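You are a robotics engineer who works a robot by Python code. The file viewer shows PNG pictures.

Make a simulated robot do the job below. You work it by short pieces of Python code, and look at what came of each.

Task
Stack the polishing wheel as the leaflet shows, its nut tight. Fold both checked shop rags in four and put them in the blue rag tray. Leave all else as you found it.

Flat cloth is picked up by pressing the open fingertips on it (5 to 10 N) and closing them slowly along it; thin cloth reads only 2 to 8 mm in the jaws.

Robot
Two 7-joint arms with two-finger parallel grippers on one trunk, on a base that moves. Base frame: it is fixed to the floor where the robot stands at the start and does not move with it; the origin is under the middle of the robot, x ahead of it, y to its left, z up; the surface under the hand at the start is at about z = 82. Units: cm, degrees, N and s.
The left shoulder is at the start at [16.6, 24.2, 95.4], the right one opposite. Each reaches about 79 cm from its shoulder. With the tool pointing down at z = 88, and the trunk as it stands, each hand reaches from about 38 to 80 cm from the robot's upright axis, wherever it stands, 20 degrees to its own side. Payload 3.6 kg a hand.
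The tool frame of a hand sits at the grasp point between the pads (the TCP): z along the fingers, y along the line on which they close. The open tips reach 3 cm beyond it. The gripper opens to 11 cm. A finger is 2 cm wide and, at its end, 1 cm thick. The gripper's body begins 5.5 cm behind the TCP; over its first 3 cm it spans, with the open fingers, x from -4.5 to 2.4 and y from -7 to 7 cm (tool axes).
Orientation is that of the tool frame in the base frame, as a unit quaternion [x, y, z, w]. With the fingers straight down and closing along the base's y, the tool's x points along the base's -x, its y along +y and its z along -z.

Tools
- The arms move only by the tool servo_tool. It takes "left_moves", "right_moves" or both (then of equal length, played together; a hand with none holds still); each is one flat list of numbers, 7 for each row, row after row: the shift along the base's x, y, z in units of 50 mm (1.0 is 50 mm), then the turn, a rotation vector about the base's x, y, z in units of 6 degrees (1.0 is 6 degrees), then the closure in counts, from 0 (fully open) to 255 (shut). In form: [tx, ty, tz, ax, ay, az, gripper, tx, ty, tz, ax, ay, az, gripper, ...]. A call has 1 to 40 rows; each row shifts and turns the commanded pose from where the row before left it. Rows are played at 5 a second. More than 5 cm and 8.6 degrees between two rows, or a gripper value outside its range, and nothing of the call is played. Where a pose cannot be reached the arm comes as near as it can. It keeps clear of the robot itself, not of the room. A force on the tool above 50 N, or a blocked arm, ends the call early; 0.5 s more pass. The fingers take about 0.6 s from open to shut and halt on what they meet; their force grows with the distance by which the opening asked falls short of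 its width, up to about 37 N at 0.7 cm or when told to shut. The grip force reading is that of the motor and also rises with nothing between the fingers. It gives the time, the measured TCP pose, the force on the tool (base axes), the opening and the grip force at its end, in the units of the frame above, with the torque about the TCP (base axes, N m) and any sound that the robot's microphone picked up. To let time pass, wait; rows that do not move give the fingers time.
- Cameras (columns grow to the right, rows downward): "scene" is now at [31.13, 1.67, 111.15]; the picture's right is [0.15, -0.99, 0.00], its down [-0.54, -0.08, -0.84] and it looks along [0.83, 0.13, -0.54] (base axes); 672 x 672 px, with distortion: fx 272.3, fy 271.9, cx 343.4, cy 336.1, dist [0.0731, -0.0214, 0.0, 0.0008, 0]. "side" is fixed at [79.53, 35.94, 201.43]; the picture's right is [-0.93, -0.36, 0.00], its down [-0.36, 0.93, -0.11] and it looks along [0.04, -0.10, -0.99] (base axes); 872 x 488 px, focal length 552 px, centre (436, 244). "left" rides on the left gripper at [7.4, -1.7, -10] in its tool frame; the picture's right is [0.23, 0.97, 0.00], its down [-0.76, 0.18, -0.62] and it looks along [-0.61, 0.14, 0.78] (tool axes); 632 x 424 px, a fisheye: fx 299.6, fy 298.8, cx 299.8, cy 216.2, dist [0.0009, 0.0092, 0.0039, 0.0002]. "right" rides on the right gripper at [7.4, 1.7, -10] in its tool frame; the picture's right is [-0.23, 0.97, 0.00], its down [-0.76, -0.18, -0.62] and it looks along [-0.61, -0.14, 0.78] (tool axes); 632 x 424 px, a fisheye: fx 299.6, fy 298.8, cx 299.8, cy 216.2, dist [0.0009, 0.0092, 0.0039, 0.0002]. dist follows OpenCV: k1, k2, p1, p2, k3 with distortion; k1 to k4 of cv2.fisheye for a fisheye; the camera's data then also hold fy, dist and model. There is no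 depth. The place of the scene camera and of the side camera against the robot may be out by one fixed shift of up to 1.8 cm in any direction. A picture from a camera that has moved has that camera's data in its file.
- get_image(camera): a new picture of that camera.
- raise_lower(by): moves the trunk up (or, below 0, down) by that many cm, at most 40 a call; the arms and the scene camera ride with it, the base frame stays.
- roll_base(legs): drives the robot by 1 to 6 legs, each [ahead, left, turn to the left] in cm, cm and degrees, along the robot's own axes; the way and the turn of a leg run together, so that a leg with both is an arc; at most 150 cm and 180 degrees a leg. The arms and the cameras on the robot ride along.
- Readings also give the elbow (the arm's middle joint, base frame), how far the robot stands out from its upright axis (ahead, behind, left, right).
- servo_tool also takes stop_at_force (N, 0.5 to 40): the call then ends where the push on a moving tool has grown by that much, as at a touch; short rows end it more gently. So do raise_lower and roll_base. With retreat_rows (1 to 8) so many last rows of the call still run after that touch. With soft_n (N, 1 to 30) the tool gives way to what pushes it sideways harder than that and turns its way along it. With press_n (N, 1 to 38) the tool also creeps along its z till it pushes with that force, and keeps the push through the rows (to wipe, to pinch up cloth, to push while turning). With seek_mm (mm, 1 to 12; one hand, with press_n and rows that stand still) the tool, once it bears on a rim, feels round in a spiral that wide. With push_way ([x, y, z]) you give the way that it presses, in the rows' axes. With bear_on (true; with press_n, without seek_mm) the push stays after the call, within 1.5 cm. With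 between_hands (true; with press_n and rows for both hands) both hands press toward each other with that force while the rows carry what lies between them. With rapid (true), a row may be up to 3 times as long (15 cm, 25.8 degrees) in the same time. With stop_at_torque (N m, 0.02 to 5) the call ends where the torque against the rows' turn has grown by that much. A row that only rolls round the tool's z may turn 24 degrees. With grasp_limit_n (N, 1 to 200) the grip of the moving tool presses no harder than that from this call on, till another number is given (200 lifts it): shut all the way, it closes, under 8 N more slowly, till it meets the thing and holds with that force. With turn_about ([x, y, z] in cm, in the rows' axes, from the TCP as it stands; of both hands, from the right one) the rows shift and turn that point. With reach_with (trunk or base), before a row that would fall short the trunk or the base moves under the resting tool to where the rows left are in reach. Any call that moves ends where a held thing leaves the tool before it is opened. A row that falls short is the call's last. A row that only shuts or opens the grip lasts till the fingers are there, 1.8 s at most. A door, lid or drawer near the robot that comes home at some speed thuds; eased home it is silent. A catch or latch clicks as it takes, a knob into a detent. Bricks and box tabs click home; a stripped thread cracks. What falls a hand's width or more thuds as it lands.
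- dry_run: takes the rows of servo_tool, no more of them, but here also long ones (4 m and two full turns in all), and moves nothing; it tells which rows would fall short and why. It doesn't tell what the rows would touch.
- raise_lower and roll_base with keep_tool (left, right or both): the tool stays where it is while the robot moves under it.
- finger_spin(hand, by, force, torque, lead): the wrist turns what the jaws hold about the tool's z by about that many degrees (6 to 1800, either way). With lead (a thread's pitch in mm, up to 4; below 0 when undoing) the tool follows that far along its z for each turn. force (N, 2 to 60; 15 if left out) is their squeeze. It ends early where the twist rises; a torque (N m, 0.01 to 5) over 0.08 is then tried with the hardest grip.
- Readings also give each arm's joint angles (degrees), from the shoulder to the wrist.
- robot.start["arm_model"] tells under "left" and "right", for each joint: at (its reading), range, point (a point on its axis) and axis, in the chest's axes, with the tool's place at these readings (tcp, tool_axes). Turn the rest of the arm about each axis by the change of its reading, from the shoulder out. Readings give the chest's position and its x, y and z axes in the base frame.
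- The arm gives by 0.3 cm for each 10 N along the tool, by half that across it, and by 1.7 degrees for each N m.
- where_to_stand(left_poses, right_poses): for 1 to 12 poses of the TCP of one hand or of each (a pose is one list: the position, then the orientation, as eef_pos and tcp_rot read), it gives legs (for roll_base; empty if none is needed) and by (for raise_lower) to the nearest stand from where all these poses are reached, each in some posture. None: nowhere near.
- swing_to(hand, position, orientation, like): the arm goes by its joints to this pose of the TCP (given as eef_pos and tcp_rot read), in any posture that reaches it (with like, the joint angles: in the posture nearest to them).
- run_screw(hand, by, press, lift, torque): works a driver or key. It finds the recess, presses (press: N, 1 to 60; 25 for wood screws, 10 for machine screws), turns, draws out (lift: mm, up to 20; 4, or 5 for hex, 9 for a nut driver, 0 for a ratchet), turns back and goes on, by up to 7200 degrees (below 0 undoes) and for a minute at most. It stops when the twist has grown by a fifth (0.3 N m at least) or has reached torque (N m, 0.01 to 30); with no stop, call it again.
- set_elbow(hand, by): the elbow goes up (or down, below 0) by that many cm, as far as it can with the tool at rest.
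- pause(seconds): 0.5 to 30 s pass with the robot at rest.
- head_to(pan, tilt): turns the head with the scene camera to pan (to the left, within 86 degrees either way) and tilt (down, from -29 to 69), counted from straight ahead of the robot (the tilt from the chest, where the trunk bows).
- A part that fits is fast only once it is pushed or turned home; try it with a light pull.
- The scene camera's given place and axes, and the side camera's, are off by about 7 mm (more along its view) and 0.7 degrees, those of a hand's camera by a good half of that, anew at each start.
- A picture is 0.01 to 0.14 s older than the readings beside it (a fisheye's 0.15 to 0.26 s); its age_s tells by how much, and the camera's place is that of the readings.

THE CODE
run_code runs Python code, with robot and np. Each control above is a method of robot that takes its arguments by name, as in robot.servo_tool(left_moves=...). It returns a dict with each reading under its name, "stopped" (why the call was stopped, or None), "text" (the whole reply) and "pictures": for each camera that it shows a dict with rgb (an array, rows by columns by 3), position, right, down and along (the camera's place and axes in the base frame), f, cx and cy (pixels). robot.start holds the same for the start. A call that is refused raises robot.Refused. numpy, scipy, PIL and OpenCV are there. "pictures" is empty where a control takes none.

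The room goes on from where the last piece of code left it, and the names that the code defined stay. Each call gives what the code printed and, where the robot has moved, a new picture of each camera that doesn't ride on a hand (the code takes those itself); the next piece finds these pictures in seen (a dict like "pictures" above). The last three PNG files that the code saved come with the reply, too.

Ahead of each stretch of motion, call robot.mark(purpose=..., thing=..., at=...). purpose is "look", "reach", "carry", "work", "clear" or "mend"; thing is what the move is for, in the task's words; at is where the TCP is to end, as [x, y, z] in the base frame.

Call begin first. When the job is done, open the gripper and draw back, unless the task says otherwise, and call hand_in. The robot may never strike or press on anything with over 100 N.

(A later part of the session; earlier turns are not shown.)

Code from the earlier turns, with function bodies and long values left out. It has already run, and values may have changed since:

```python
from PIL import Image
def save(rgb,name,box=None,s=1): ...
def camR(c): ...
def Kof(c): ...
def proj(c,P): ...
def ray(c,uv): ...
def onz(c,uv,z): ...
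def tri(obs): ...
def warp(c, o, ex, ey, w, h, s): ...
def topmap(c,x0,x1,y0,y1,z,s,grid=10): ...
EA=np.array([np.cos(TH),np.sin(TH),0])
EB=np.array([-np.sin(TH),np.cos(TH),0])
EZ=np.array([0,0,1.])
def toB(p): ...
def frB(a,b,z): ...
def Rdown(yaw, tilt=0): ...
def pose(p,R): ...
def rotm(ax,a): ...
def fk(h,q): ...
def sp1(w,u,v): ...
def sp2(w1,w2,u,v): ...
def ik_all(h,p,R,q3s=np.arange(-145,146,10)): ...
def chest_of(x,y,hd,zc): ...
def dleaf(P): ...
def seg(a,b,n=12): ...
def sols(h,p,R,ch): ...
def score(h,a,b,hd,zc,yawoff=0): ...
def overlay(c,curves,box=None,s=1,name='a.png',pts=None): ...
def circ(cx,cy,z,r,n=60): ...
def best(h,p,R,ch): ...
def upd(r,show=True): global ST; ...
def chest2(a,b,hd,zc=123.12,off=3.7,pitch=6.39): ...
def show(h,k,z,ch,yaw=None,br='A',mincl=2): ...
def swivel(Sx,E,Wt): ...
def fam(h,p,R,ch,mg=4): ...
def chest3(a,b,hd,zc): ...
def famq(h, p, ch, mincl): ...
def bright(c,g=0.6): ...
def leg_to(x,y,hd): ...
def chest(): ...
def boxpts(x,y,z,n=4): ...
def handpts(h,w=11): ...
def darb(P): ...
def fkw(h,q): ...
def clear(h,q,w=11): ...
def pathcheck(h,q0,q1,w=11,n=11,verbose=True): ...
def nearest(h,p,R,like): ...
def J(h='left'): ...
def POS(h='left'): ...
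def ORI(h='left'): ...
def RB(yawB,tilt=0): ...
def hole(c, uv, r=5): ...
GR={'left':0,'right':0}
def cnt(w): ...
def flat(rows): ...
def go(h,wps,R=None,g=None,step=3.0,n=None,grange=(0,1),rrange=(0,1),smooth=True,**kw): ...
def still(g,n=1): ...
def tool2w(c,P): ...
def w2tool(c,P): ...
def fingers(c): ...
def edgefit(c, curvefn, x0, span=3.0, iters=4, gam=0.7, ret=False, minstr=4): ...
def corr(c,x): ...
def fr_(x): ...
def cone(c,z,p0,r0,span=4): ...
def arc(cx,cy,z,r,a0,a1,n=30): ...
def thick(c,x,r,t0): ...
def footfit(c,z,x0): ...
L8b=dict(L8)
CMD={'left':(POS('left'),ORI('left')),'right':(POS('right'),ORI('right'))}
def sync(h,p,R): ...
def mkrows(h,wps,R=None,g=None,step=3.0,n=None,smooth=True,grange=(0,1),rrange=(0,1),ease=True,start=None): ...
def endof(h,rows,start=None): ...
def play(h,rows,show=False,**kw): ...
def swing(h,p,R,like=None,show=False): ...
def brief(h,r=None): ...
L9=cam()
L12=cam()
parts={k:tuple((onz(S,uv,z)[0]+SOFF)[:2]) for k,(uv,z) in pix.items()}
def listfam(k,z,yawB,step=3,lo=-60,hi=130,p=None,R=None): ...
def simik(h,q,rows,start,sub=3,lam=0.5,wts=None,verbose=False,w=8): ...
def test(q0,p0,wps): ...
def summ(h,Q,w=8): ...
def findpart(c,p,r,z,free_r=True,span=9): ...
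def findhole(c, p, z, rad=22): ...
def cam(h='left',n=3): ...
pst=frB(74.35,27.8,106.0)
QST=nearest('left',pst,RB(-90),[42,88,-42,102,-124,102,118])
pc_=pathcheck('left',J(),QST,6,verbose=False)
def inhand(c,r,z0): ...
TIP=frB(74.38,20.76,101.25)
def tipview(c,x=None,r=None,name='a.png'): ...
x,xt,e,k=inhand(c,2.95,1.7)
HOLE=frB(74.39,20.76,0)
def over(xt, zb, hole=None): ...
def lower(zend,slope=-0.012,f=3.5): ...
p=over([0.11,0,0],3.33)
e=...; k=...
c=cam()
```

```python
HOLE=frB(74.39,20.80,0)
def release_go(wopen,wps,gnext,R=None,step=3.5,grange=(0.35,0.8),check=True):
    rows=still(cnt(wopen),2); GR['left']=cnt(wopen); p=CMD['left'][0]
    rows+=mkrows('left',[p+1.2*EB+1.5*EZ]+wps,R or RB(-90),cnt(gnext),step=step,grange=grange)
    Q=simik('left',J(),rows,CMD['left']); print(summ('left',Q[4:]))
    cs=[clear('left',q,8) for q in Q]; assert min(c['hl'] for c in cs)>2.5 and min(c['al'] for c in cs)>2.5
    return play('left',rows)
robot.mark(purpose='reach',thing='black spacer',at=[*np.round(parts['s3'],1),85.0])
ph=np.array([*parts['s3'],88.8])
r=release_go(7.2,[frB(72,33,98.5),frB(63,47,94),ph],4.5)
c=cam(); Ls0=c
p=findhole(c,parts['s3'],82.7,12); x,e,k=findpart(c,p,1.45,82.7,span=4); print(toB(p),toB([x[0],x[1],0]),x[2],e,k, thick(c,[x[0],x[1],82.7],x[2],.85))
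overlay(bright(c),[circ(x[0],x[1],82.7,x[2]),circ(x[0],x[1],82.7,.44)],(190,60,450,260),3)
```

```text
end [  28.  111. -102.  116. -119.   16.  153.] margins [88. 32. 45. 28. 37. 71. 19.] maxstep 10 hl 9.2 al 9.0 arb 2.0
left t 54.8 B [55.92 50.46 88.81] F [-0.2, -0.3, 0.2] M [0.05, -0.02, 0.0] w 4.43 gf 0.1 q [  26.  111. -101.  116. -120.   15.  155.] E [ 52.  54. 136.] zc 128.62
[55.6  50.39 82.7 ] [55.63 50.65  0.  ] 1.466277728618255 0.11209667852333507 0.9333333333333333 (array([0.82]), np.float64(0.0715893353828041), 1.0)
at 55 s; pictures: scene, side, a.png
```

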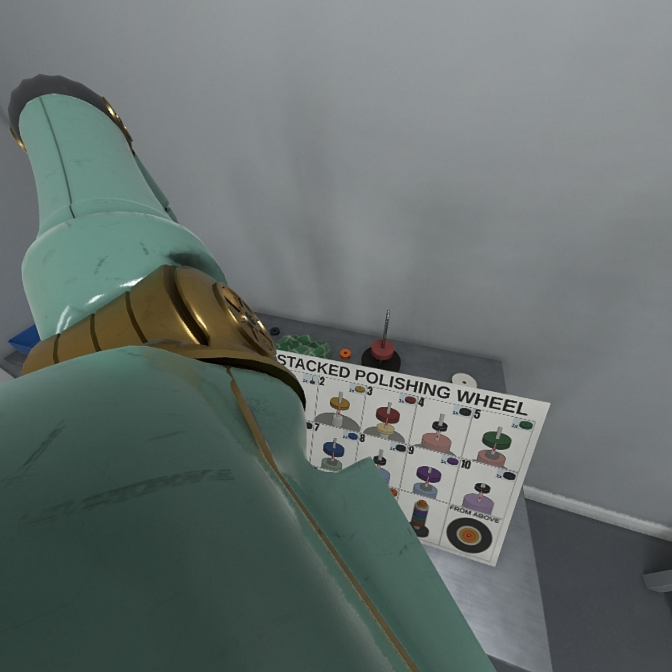

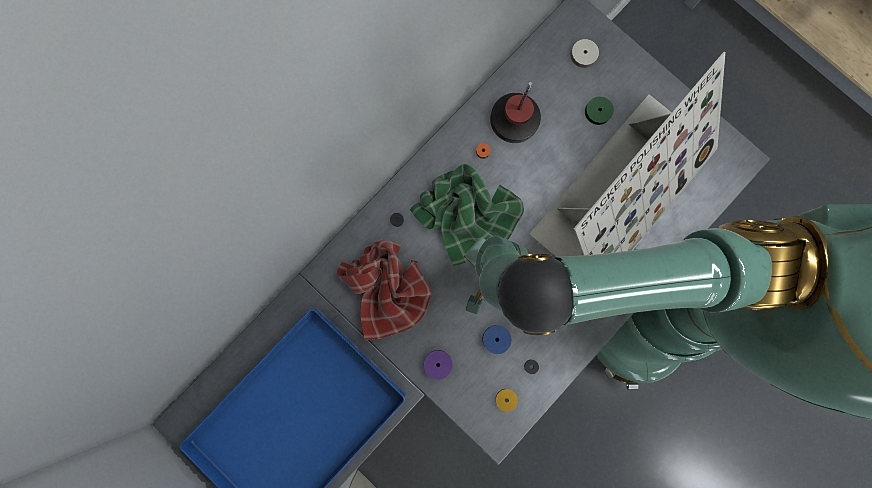

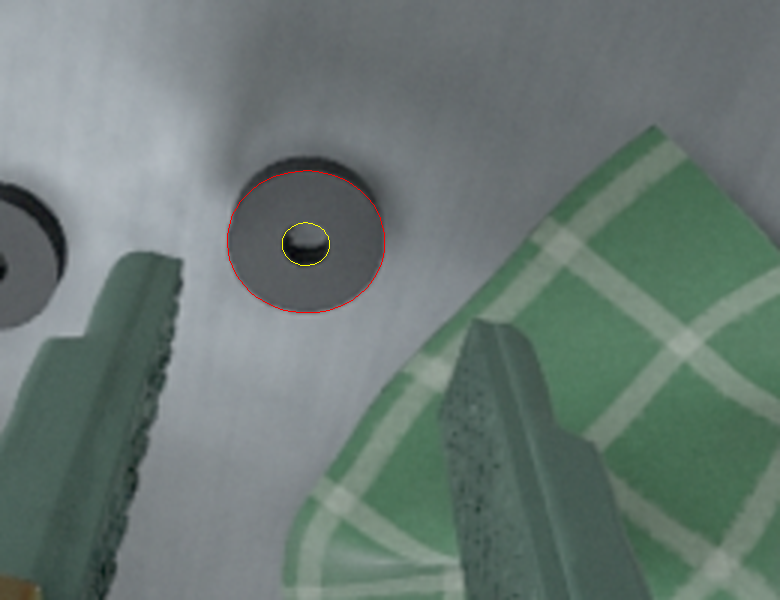

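```python
print([toB(onz(c,uv,82.0)[0]).round(1).tolist() for uv in [(367,139),(350,156),(328,177)]])
def pick_touch(x,w,zexp=84.95):
    g=cnt(w); p=np.array([x[0],x[1],zexp+0.65])
    rows=mkrows('left',[p+[0,0,1.2],p],RB(-90),g,step=1.3,grange=(0,.5)); r=play('left',rows)
    r=play('left',[[0,0,-0.04,0,0,0,g]]*8+[[0,0,0.025,0,0,0,g]],stop_at_force=2.5,retreat_rows=1)
    r=play('left',still(255,1),grasp_limit_n=22); return r
r=pick_touch(x,4.0)
c=cam(); Ls1=c
for z in (82.5,82.7,82.9):
    print(z,[cone(cc,z,onz(cc,proj(cc,[x[0],x[1],82.7]),z)[0],1.46,span=6).round(3).tolist() for cc in (Ls0,Ls1)])
xx,xt,e,k=inhand(c,1.46,2.35); print(xt,e,k)
for wps in ([(56.5,50.5,89),(62,47,98),(71,35,105)],[(56.5,50.5,89),(61,48,97),(66,44,103)]):
    rows=mkrows('left',[frB(*w) for w in wps]+([pst] if wps[-1][0]>70 else []),RB(-90),step=3.5); Q=simik('left',J(),rows,CMD['left']); print(summ('left',Q),len(rows))
print(pathcheck('left',Q[-1],QST,3,n=7,verbose=False),QST.round(0))
```

```text
[[60.0, 51.6, 82.0], [59.3, 50.2, 82.0], [58.4, 48.4, 82.0]]
left t 56.0 B [55.59 50.56 85.63] F [-0.3, -0.5, 0.0] M [0.06, -0.04, 0.0] w 3.92 gf 0.0 q [  39.  106. -113.  112. -126.   17.  158.] E [ 51.  55. 133.] zc 128.49
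left t 58.2 B [55.63 50.59 85.08] F [-0.1, -0.3, 0.1] M [0.04, -0.01, 0.0] w 3.92 gf 0.1 q [  40.  106. -114.  111. -126.   17.  159.] E [ 52.  55. 132.] zc 128.46
   >> None ['a touch in row 5; it went on from row 9']
left t 58.9 B [55.61 50.66 85.07] F [-0.2, -0.1, 0.0] M [0.01, -0.01, 0.0] w 2.88 gf 20.3 q [  40.  106. -114.  111. -126.   17.  159.] E [ 52.  55. 132.] zc 128.46
82.5 [[70.488, 26.158, 1.485], [70.437, 26.137, 1.508]]
82.7 [[70.506, 26.246, 1.466], [70.459, 26.259, 1.483]]
82.9 [[70.525, 26.334, 1.447], [70.481, 26.381, 1.457]]
[ 0.09 -0.05  2.19] 0.10910578028903445 0.8666666666666667
end [  -1.   99.   -9.  103. -110.   89.  122.] margins [65. 24. 37. 25. 42. 75. 18.] maxstep 13 hl 8.1 al 9.2 arb 6.9 15
end [ 29. 125. -71. 117. -85.  49. 114.] margins [ 95.  22.  38.  25.  43. 115.  19.] maxstep 11 hl 8.4 al 9.2 arb 20.5 8
{'hl': 9.4, 'al': 14.9, 'arb': 5.8, 'wall': 4.6, 'z': 99.4} [  40.   91.  -43.  102. -122.  100.  117.]
at 59 s; pictures: scene, side
```

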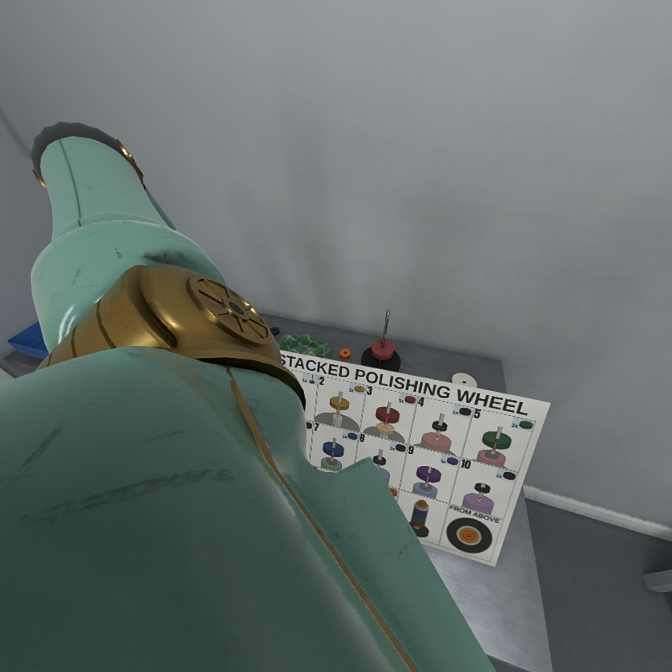

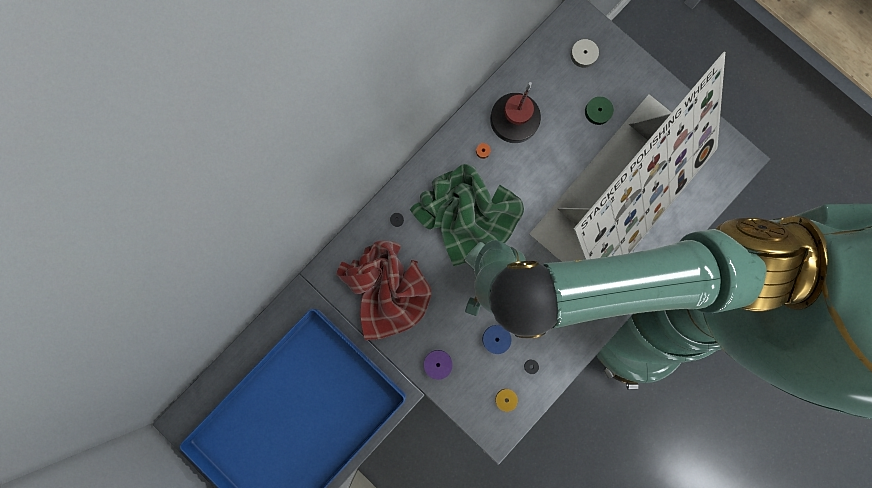

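```python
def carry(wps,w,thing,zend):
    robot.mark(purpose='carry',thing=thing,at=list(frB(74.3,20.7,zend).round(1)))
    rows=mkrows('left',wps,RB(-90),step=3.5); Q=simik('left',J(),rows,CMD['left']); cs=[clear('left',q,w) for q in Q]
    pc_=pathcheck('left',Q[-1],QST,w,verbose=False); print(summ('left',Q,w),pc_)
    assert min(c['hl'] for c in cs)>2.5 and min(c['al'] for c in cs)>2.5 and pc_['hl']>4 and pc_['al']>4 and pc_['arb']>3
    play('left',rows)
    pc_=pathcheck('left',J(),QST,w,verbose=False); assert pc_['hl']>4 and pc_['al']>4 and pc_['arb']>3, pc_
    swing('left',pst,RB(-90),QST)
carry([frB(56.5,50.5,89),frB(61,48,97),frB(66,44,103)],3,'black spacer',96.4)
c=cam(); x,xt,e,k=inhand(c,1.475,2.3); print(xt,e,k); tipview(c,x,1.475); Lst2=c
```

```text
end [ 29. 125. -71. 117. -85.  49. 114.] margins [ 95.  22.  38.  25.  43. 115.  19.] maxstep 11 hl 8.4 al 9.2 arb 20.5 {'hl': 9.4, 'al': 14.9, 'arb': 5.8, 'wall': 4.6, 'z': 99.4}
left t 61.0 B [ 65.95  44.02 103.05] F [-0.4, -0.1, 0.0] M [0.01, -0.05, 0.0] w 2.88 gf 20.3 q [ 28. 125. -71. 116. -84.  49. 114.] E [ 48.  54. 143.] zc 128.46
left t 62.6 B [ 74.35  27.83 106.04] F [-0.6, 0.0, -0.3] M [0.01, -0.08, -0.01] w 2.88 gf 21.0 q [  38.   91.  -41.  103. -122.  100.  118.] E [ 57.  51. 129.] zc 128.59
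[ 0.01 -0.03  2.3 ] 0.1177566089387268 0.8666666666666667
box (250, 219, 294, 265) tip px 272.57 249.38
at 63 s; pictures: scene, side, a.png
```

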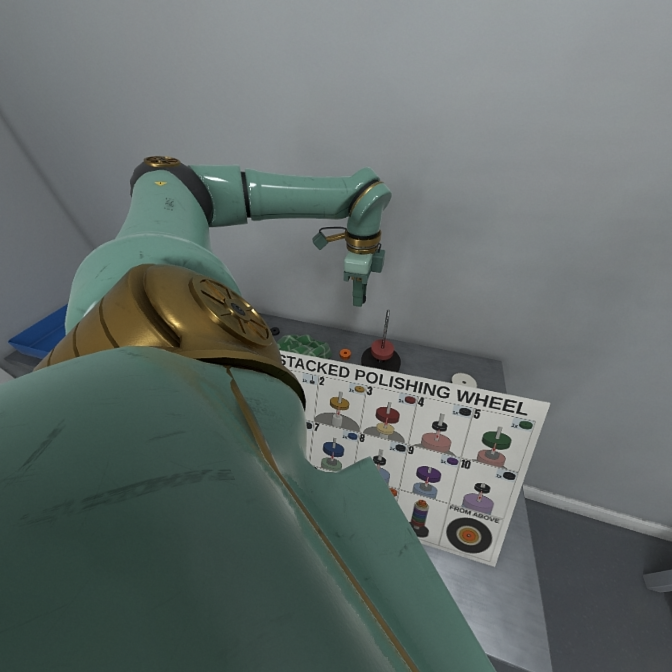

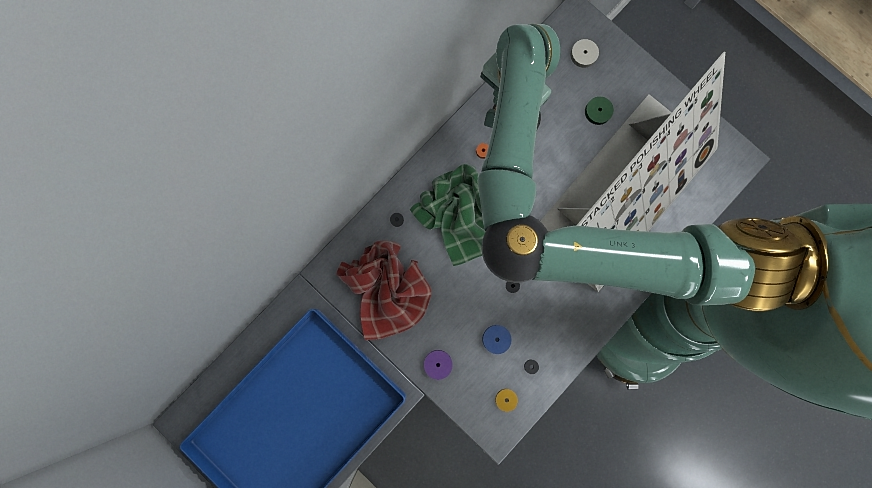

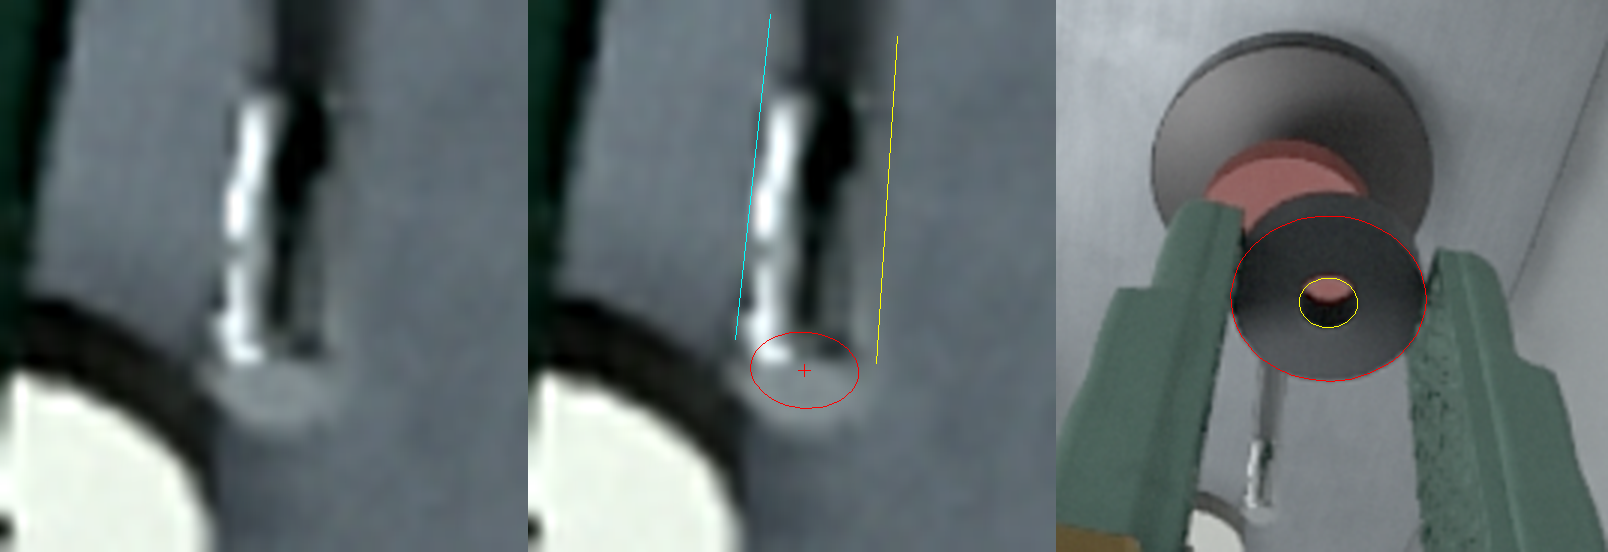

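```python
def lower(zend,slope=-0.008,f=3.5):
    p=CMD['left'][0]; g=GR['left']; rows=[[0,0,-0.05,0,0,0,g]]*5; rest=p[2]-1.25-zend
    if rest>0:
        n=max(1,int(np.ceil(rest/0.5))); rows+=[list((slope*EA-EZ)*rest/n/5)+[0,0,0,g]]*n
    return play('left',rows,stop_at_force=f)
def insert(xt,zb,zend):
    p=over(xt,zb); go('left',[p+2.5*EB+0.7*EZ,p],RB(-90),step=2.2); r=lower(zend)
    c=cam(); save(bright(c,.7)['rgb'],'b.png',(160,60,440,320),2); return r
r=insert([0.02,0,0],3.13,96.4)
```

```text
left t 64.2 B [ 74.37  20.75 105.04] F [-0.6, -0.1, 0.2] M [0.0, -0.06, 0.0] w 2.84 gf 19.9 q [  46.   76.  -41.   99. -138.  115.  117.] E [ 59.  46. 123.] zc 128.59
left t 68.6 B [74.36 20.76 96.39] F [-1.6, 1.4, 0.7] M [0.03, -0.02, 0.0] w 2.84 gf 19.2 q [  36.   71.  -42.   94. -138.  101.  122.] E [ 59.  45. 120.] zc 128.59
at 69 s; pictures: scene, side, b.png
```

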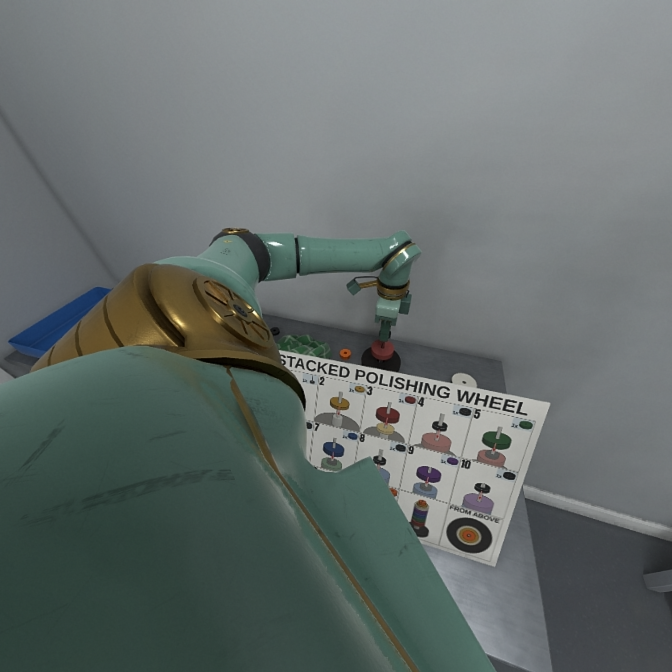

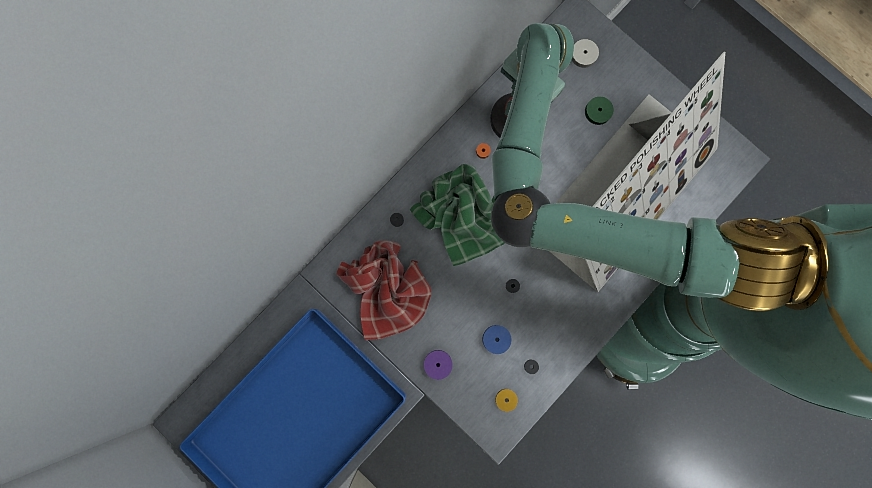

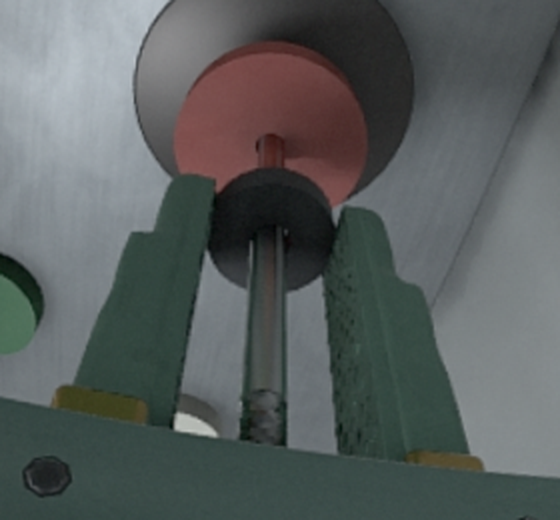

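```python
pg=np.array([*parts['green'],85.2]); p=CMD['left'][0]
rows=mkrows('left',[p-1.2*EB+1.5*EZ,frB(73,13,99),frB(65,8,96),pg+[0,0,4.5]],RB(-90),step=3); rows+=mkrows('left',[pg],start=endof('left',rows))
Q=simik('left',J(),rows,CMD['left'],verbose=True)
listfam('green',85.2,-90,6,lo=30)
```

```text
[74.3 20.  97.7] [  39.   71.  -42.   95. -139.  104.  121.] E [ 59.  44. 120.] err 0.0 hl 16.5 al 8.2
   [74.2 18.3 98.4] [  42.   68.  -43.   94. -141.  107.  121.] E [ 60.  43. 119.] err 0.0 hl 16.4 al 7.7
   [74.  15.6 98.9] [  47.   64.  -46.   93. -145.  111.  121.] E [ 60.  41. 118.] err 0.0 hl 16.0 al 7.0
   [73.1 13.2 99.1] [  49.   61.  -47.   93. -147.  113.  123.] E [ 61.  39. 118.] err 0.0 hl 15.0 al 6.6
   [71.1 11.5 98.8] [  49.   59.  -48.   96. -149.  114.  126.] E [ 61.  38. 117.] err 0.0 hl 13.0 al 6.1
   [68.4  9.8 97.9] [  48.   57.  -49.   99. -151.  115.  131.] E [ 60.  38. 116.] err 0.0 hl 10.3 al 5.3
   [65.9  8.5 96.7] [  47.   55.  -50.  102. -153.  115.  135.] E [ 60.  37. 115.] err 0.0 hl 7.8 al 4.4
   [64.3  7.8 95.4] [  45.   53.  -51.  103. -155.  114.  138.] E [ 60.  36. 114.] err 0.0 hl 6.5 al 3.5
   [63.1  7.3 93.4] [  43.   51.  -51.  103. -156.  112.  140.] E [ 59.  36. 113.] err 0.0 hl 6.4 al 2.4
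   [62.3  7.1 91.4] [  41.   49.  -51.  102. -158.  110.  142.] E [ 58.  36. 112.] err 0.0 hl 6.6 al 1.4
   [61.9  7.  89.8] [  39.   48.  -52.  101. -158.  108.  143.] E [ 58.  36. 111.] err 0.0 hl 6.3 al 0.7
   [61.9  7.  87.5] [  37.   47.  -52.   98. -159.  104.  143.] E [ 57.  35. 110.] err 0.0 hl 7.2 al -0.3
   [61.9  7.  85.3] [  35.   45.  -52.   94. -160.  101.  143.] E [ 57.  35. 109.] err 0.0 hl 8.3 al -1.3
green 85.2 -90
    [  75.   50. -109.   94. -126.   68.  169.] sw 74 cl 6.0 [ 63.  31. 120.]
    [  62.   51.  -91.   94. -136.   78.  162.] sw 85 cl 5.8 [ 61.  33. 117.]
    [  50.   50.  -73.   94. -145.   88.  155.] sw 97 cl 3.0 [ 60.  34. 113.]
    [  37.   46.  -55.   94. -157.   99.  145.] sw 110 cl -0.6 [ 57.  35. 110.]
    [  97.   37. -145.   94.   99.  -43.   24.] sw 45 cl 6.0 [ 63.  24. 127.]
    [  87.   45. -127.   94.   94.  -57.   26.] sw 61 cl 6.1 [ 63.  28. 124.]
    [  75.   50. -109.   94.   91.  -68.   27.] sw 74 cl 6.0 [ 63.  31. 120.]
    [ 62.  51. -91.  94.  89. -78.  27.] sw 85 cl 5.8 [ 61.  33. 117.]
    [ 50.  50. -73.  94.  86. -88.  26.] sw 97 cl 3.0 [ 60.  34. 113.]
    [ 37.  46. -55.  94.  84. -99.  25.] sw 110 cl -0.6 [ 57.  35. 110.]
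    [  27.   38.  -37.   94.   80. -111.   23.] sw 125 cl -4.6 [ 54.  35. 106.]
at 69 s; pictures: none, as the robot has not moved
```

```python
YG=-105
pex=frB(73.3,15.5,102)
rows_ex=mkrows('left',[p-1.0*EB+2*EZ,pex],RB(-90),step=3); Qe=simik('left',J(),rows_ex,CMD['left']); print(summ('left',Qe))
phg=pg+[0,0,4.8]
for like in ([80,54,-110,100,-124,74,150],[90,52,-122,100,-116,66,152]):
    qh=nearest('left',phg,RB(YG),like); print(qh.round(0)); print(pathcheck('left',Qe[-1],qh,8,n=9,verbose=like[0]==80))
    st=(phg,RB(YG)); rows=mkrows('left',[pg],start=st); Q=simik('left',qh,rows,st); print(summ('left',Q))
    st=(pg,RB(YG)); rows=mkrows('left',[pg+[0,0,5],frB(63.2,8,98),frB(66,12,106.5)],start=st); Q=simik('left',Q[-1],rows,st); print(summ('left',Q,6))
    print(pathcheck('left',Q[-1],QST,6,n=9,verbose=like[0]==80))
```

```text
end [  50.   66.  -46.   96. -145.  116.  121.] margins [105.  76. 101.  48.  19.  48.  51.] maxstep 5 hl 15.3 al 8.1 arb 1.8
[  81.   53. -109.  101. -125.   74.  153.]
   [ 73.3  15.6 102.1] tilt 0 hl 15.3 al 8.1 arb 4.7 wall 5.7 z 99.1
   [ 71.9  13.5 100.3] tilt 0 hl 13.8 al 8.1 arb 6.0 wall 7.0 z 97.3
   [70.4 11.6 98.6] tilt 0 hl 12.1 al 8.2 arb 4.7 wall 8.4 z 95.5
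   [68.9  9.9 97. ] tilt 1 hl 10.4 al 8.4 arb 4.1 wall 9.9 z 93.9
   [67.3  8.6 95.4] tilt 1 hl 9.0 al 8.7 arb 4.9 wall 11.4 z 92.4
   [65.7  7.6 94. ] tilt 1 hl 8.1 al 9.0 arb 6.3 wall 12.9 z 90.9
   [64.2  7.  92.6] tilt 1 hl 7.5 al 8.4 arb 7.6 wall 14.4 z 89.5
   [62.9  6.7 91.2] tilt 0 hl 7.0 al 6.9 arb 8.7 wall 15.6 z 88.2
   [61.9  6.9 90. ] tilt 0 hl 6.3 al 5.7 arb 9.5 wall 16.7 z 87.0
{'hl': 6.3, 'al': 5.7, 'arb': 4.1, 'wall': 5.7, 'z': 87.0}
end [  75.   50. -109.   94. -126.   68.  154.] margins [91. 73. 38. 45. 38. 92. 18.] maxstep 3 hl 6.7 al 5.7 arb 9.5
end [ 104.   69. -108.  111. -119.   97.  134.] margins [66. 74. 38. 33. 38. 67. 18.] maxstep 4 hl 4.4 al 5.7 arb 8.7
   [ 66.   12.  106.5] tilt 0 hl 8.4 al 15.1 arb 9.4 wall 12.6 z 103.5
   [ 66.5  12.9 105.6] tilt 3 hl 8.9 al 14.2 arb 8.2 wall 11.7 z 102.5
   [ 67.3  14.3 104.9] tilt 4 hl 9.6 al 13.4 arb 6.5 wall 10.7 z 101.6
   [ 68.2  16.  104.4] tilt 6 hl 10.7 al 13.0 arb 4.4 wall 9.7 z 101.0
   [ 69.3  18.1 104.1] tilt 6 hl 11.8 al 12.9 arb 2.0 wall 8.6 z 100.7
   [ 70.6  20.5 104. ] tilt 5 hl 13.1 al 13.0 arb -0.3 wall 7.6 z 100.7
   [ 71.8  23.  104.3] tilt 4 hl 14.4 al 13.5 arb 0.5 wall 6.5 z 101.0
   [ 73.1  25.5 104.9] tilt 2 hl 15.7 al 14.2 arb 3.5 wall 5.6 z 101.8
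   [ 74.3  27.8 105.9] tilt 0 hl 17.0 al 15.0 arb 6.3 wall 4.7 z 102.9
{'hl': 8.4, 'al': 12.9, 'arb': -0.3, 'wall': 4.7, 'z': 100.7}
[  90.   51. -121.  101. -119.   67.  157.]
{'hl': 6.3, 'al': 5.7, 'arb': 4.5, 'wall': 5.7, 'z': 87.0}
end [  83.   47. -121.   94. -120.   61.  159.] margins [82. 70. 26. 45. 44. 99. 13.] maxstep 3 hl 6.7 al 5.7 arb 9.5
end [ 116.   67. -122.  111. -113.   90.  136.] margins [54. 71. 25. 33. 45. 74. 14.] maxstep 4 hl 4.4 al 5.7 arb 8.7
{'hl': 8.4, 'al': 13.0, 'arb': -0.4, 'wall': 4.7, 'z': 100.2}
at 69 s; pictures: none, as the robot has not moved
```

```python
robot.mark(purpose='reach',thing='green disc',at=list(pg.round(1)))
rows=still(cnt(4.4),2); GR['left']=cnt(4.4)
rows+=mkrows('left',[p-1.0*EB+2*EZ,pex],RB(-90),cnt(8.0),step=3)
r=play('left',rows)
qh=nearest('left',phg,RB(YG),[82,53,-112,100,-124,72,153]); pc_=pathcheck('left',J(),qh,8,verbose=False); print(pc_); assert pc_['al']>4 and pc_['arb']>3
r=swing('left',phg,RB(YG),qh)
c=cam(); Lg0=c
p=findhole(c,parts['green'],83.5,14); x,e,k=findpart(c,p,2.95,83.55,span=4); print(toB(p),toB([x[0],x[1],0]),x[2],e,k)
overlay(bright(c),[circ(x[0],x[1],83.55,x[2]),circ(x[0],x[1],83.55,.44)],None,1.3)
```

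```text
left t 70.5 B [ 73.32  15.46 101.92] F [-0.4, 0.0, -0.1] M [0.0, -0.05, 0.0] w 8.03 gf 0.0 q [  50.   66.  -46.   96. -145.  116.  121.] E [ 61.  41. 120.] zc 128.58
{'hl': 6.3, 'al': 5.7, 'arb': 4.3, 'wall': 5.7, 'z': 87.0}
left t 72.5 B [61.89  6.94 90.04] F [-0.2, -0.2, 0.3] M [0.03, -0.02, 0.0] w 8.03 gf 0.1 q [  82.   53. -109.  101. -125.   74.  153.] E [ 63.  32. 123.] zc 128.45
[61.66  7.12 83.5 ] [61.56  7.27  0.  ] 2.8924107618567207 0.10919859763726521 0.95
at 73 s; pictures: scene, side, a.png
```

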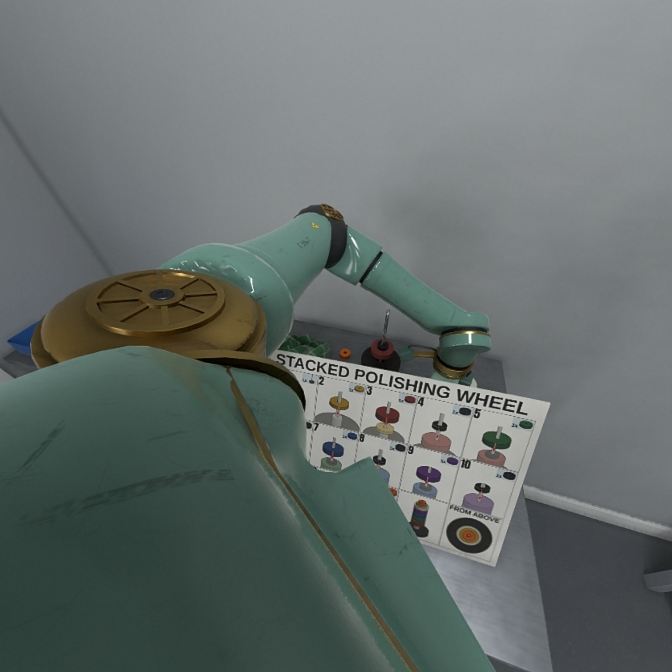

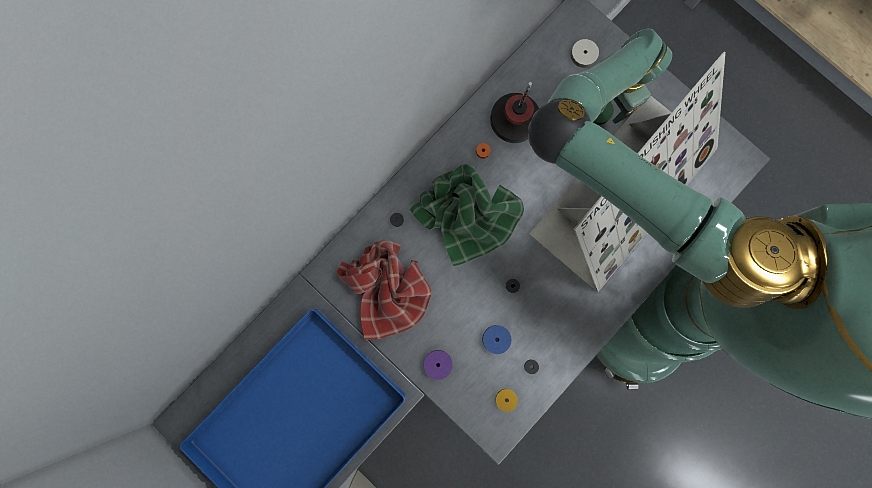

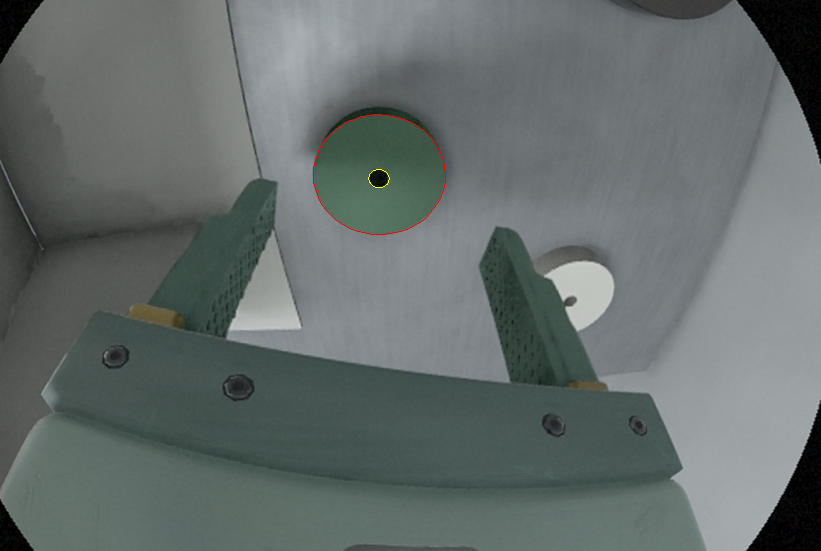

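```python
def fit3(c,p,r,z):
    return edgefit(c,lambda x:[circ(x[0],x[1],x[2],r)],[p[0],p[1],z],span=4,iters=5)
x,e,k=fit3(c,x,2.95,83.4); print(toB(x),e,k)
r=go('left',[x+[0,0,1.8]],None,cnt(7.5),step=1.6,grange=(0,.5))
r=play('left',still(255,1),grasp_limit_n=22)
c=cam(); print(inhand(c,2.95,1.8)[1:])
pst2=frB(67.5,20.9,106.3); QST2=nearest('left',pst2,RB(-90),[45,83,-44,116,-131,109,131])
robot.mark(purpose='carry',thing='green disc',at=list(frB(74.3,20.7,96.4).round(1)))
p=CMD['left'][0]
rows=mkrows('left',[p+[0,0,4],frB(63,8.2,96),frB(64.2,9.5,101)],None,step=3.2); Q=simik('left',J(),rows,CMD['left']); print(summ('left',Q,6))
pc_=pathcheck('left',Q[-1],QST2,6,n=7); print(pc_)
```

```text
[61.54  7.13 83.24] 0.10910915021199145 0.95
left t 73.8 B [61.51  7.13 85.12] F [-0.5, -0.1, 0.1] M [0.02, -0.06, 0.0] w 7.42 gf 0.0 q [  75.   50. -109.   96. -127.   69.  155.] E [ 63.  31. 120.] zc 128.45
left t 75.0 B [61.56  7.14 85.06] F [-0.4, -0.3, 0.1] M [0.04, -0.05, 0.0] w 5.87 gf 21.2 q [  74.   50. -109.   95. -127.   69.  155.] E [ 63.  31. 120.] zc 128.45
(array([-0.12, -0.03,  1.75]), np.float64(0.1179111026191497), 0.9833333333333333)
end [  96.   64. -107.  110. -121.   89.  142.] margins [74. 74. 38. 34. 37. 75. 17.] maxstep 4 hl 4.7 al 5.4 arb 8.3
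   [ 64.2   9.6 101.1] tilt 0 hl 5.7 al 12.7 arb 9.5 wall 14.4 z 98.1
   [ 63.9  10.5 101.3] tilt 3 hl 5.7 al 12.7 arb 9.5 wall 14.3 z 98.1
   [ 64.2  11.9 101.7] tilt 4 hl 6.1 al 11.9 arb 8.9 wall 13.9 z 98.5
   [ 64.8  13.8 102.4] tilt 5 hl 6.9 al 11.5 arb 7.6 wall 13.3 z 99.1
   [ 65.6  16.1 103.4] tilt 4 hl 7.9 al 11.5 arb 5.4 wall 12.6 z 100.1
   [ 66.6  18.5 104.7] tilt 2 hl 9.1 al 12.0 arb 3.0 wall 12.0 z 101.5
   [ 67.5  20.9 106.3] tilt nan hl 10.3 al 12.8 arb 2.4 wall 11.5 z 103.3
{'hl': 5.7, 'al': 11.5, 'arb': 2.4, 'wall': 11.5, 'z': 98.1}
at 75 s; pictures: scene, side
```

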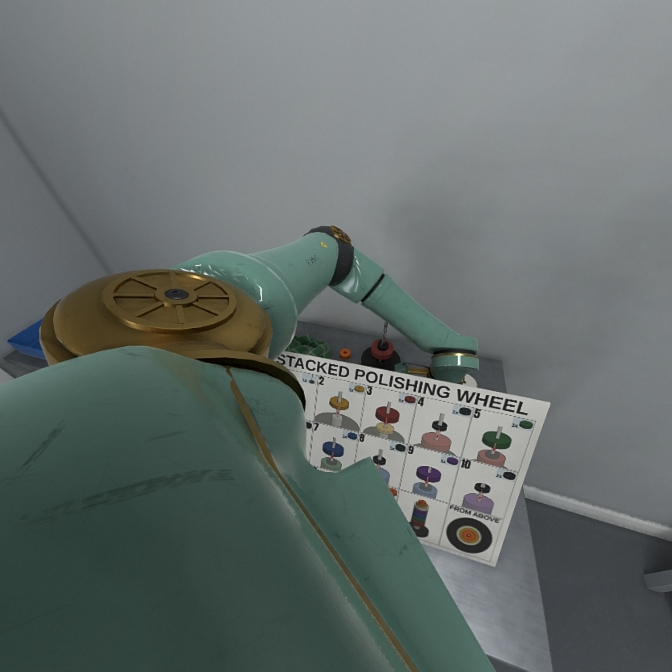

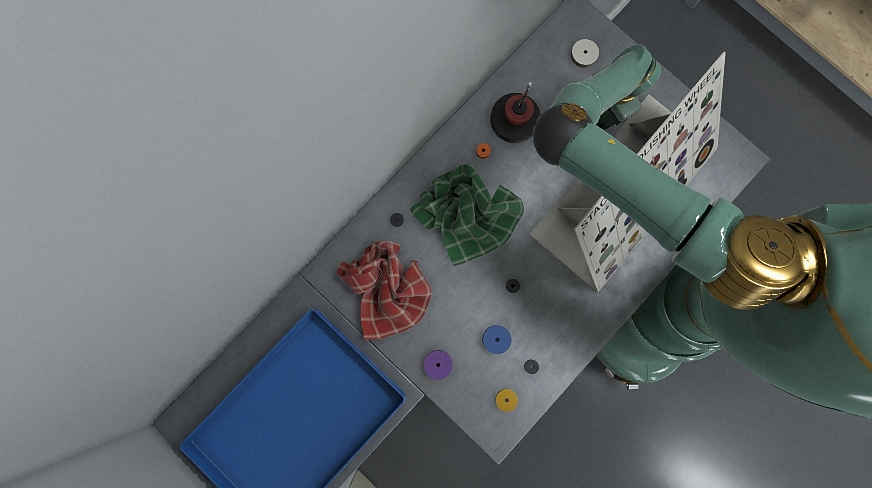

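```python
r=play('left',rows)
pc_=pathcheck('left',J(),QST2,6,verbose=False); print(pc_); assert pc_['hl']>4 and pc_['al']>4 and pc_['arb']>2
r=swing('left',pst2,RB(-90),QST2)
TIP=frB(74.38,20.76,101.38)
c=cam(); x,xt,e,k=inhand(c,2.95,1.75); print(xt,e,k); tipview(c,x,2.95); Lst3=c
tipview(L8b,name='b.png')
```

```text
left t 76.8 B [ 64.17   9.52 101.05] F [-0.3, -0.1, 0.2] M [0.01, -0.04, -0.01] w 5.87 gf 20.8 q [  95.   64. -106.  110. -121.   90.  142.] E [ 63.  37. 128.] zc 128.47
{'hl': 5.6, 'al': 11.4, 'arb': 2.4, 'wall': 11.5, 'z': 98.1}
left t 79.0 B [ 67.51  20.88 106.34] F [-0.5, -0.2, -0.2] M [0.02, -0.06, 0.0] w 5.87 gf 20.3 q [  44.   83.  -42.  116. -132.  110.  132.] E [ 58.  48. 125.] zc 128.52
[-0.11 -0.03  1.76] 0.09786357490383676 0.8333333333333334
box (388, 152, 432, 198) tip px 410.34 182.91
box (385, 150, 429, 196) tip px 407.42 180.56
at 79 s; pictures: scene, side, a.png, b.png
```

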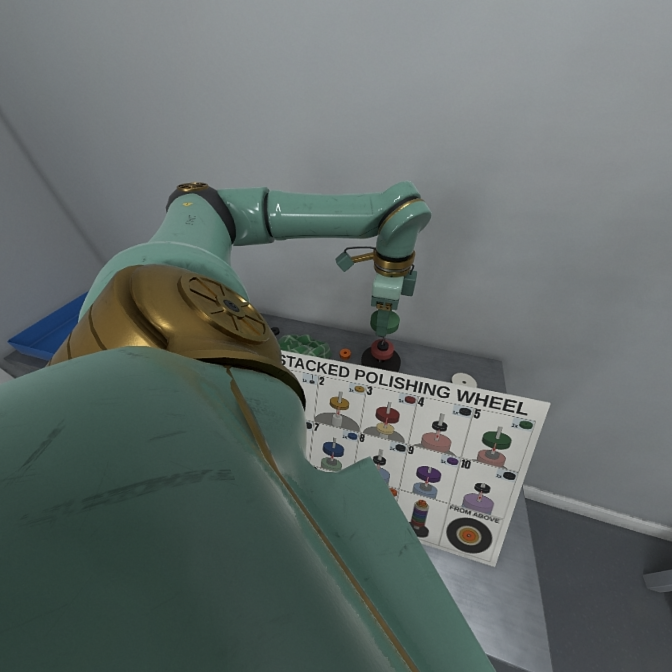

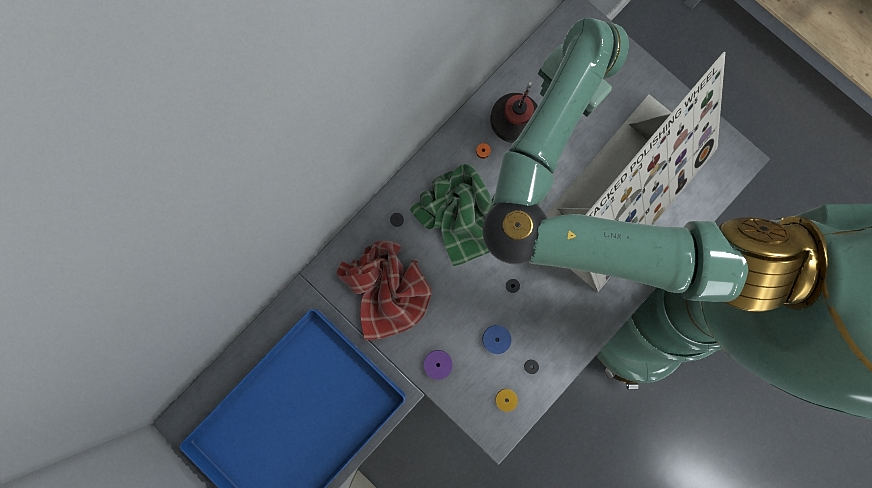

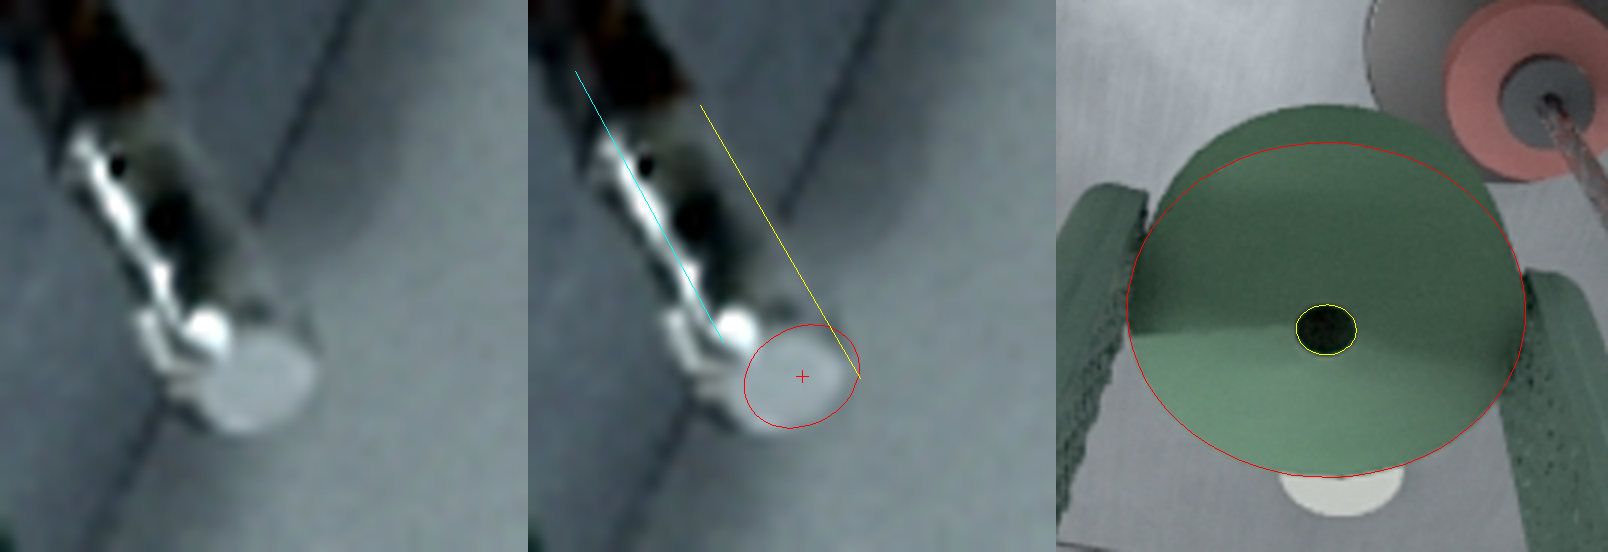

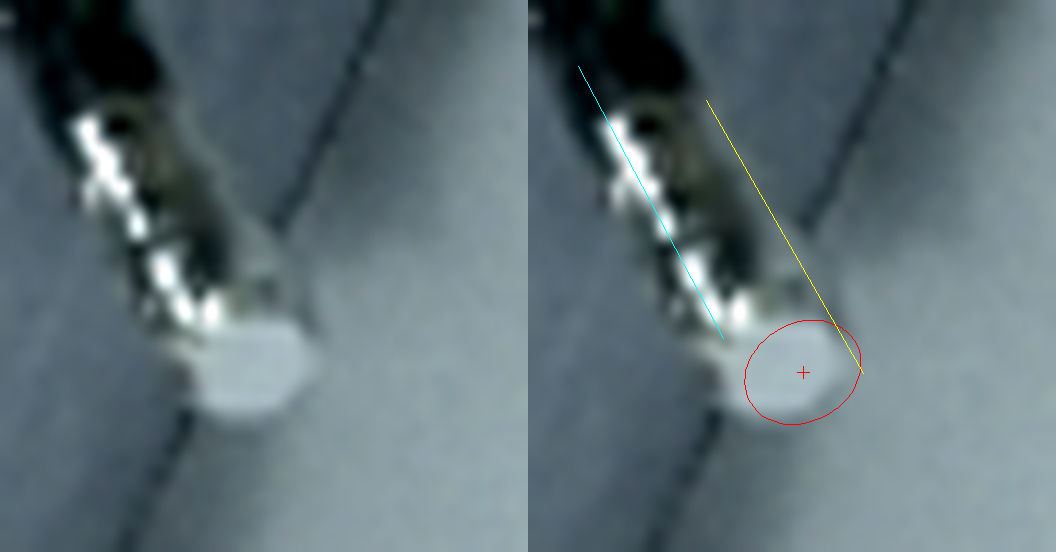

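```python
p=over([-0.11,0,0],3.35,frB(74.39,20.76,0)); go('left',[p-2.2*EA+0.7*EZ,p],RB(-90),step=2.2); r=lower(96.4)
c=cam(); save(bright(c,.7)['rgb'],'b.png',(160,60,440,320),2)
```

```text
left t 80.2 B [ 74.39  20.91 105.21] F [-0.3, -0.1, -0.1] M [0.02, -0.04, 0.01] w 5.87 gf 20.7 q [  48.   76.  -44.   99. -137.  114.  117.] E [ 59.  46. 123.] zc 128.52
left t 84.6 B [74.35 20.88 96.45] F [-1.5, 1.1, 0.5] M [0.04, 0.01, 0.0] w 5.87 gf 20.9 q [  38.   72.  -44.   95. -136.   99.  123.] E [ 59.  45. 120.] zc 128.52
at 85 s; pictures: scene, side, b.png
```

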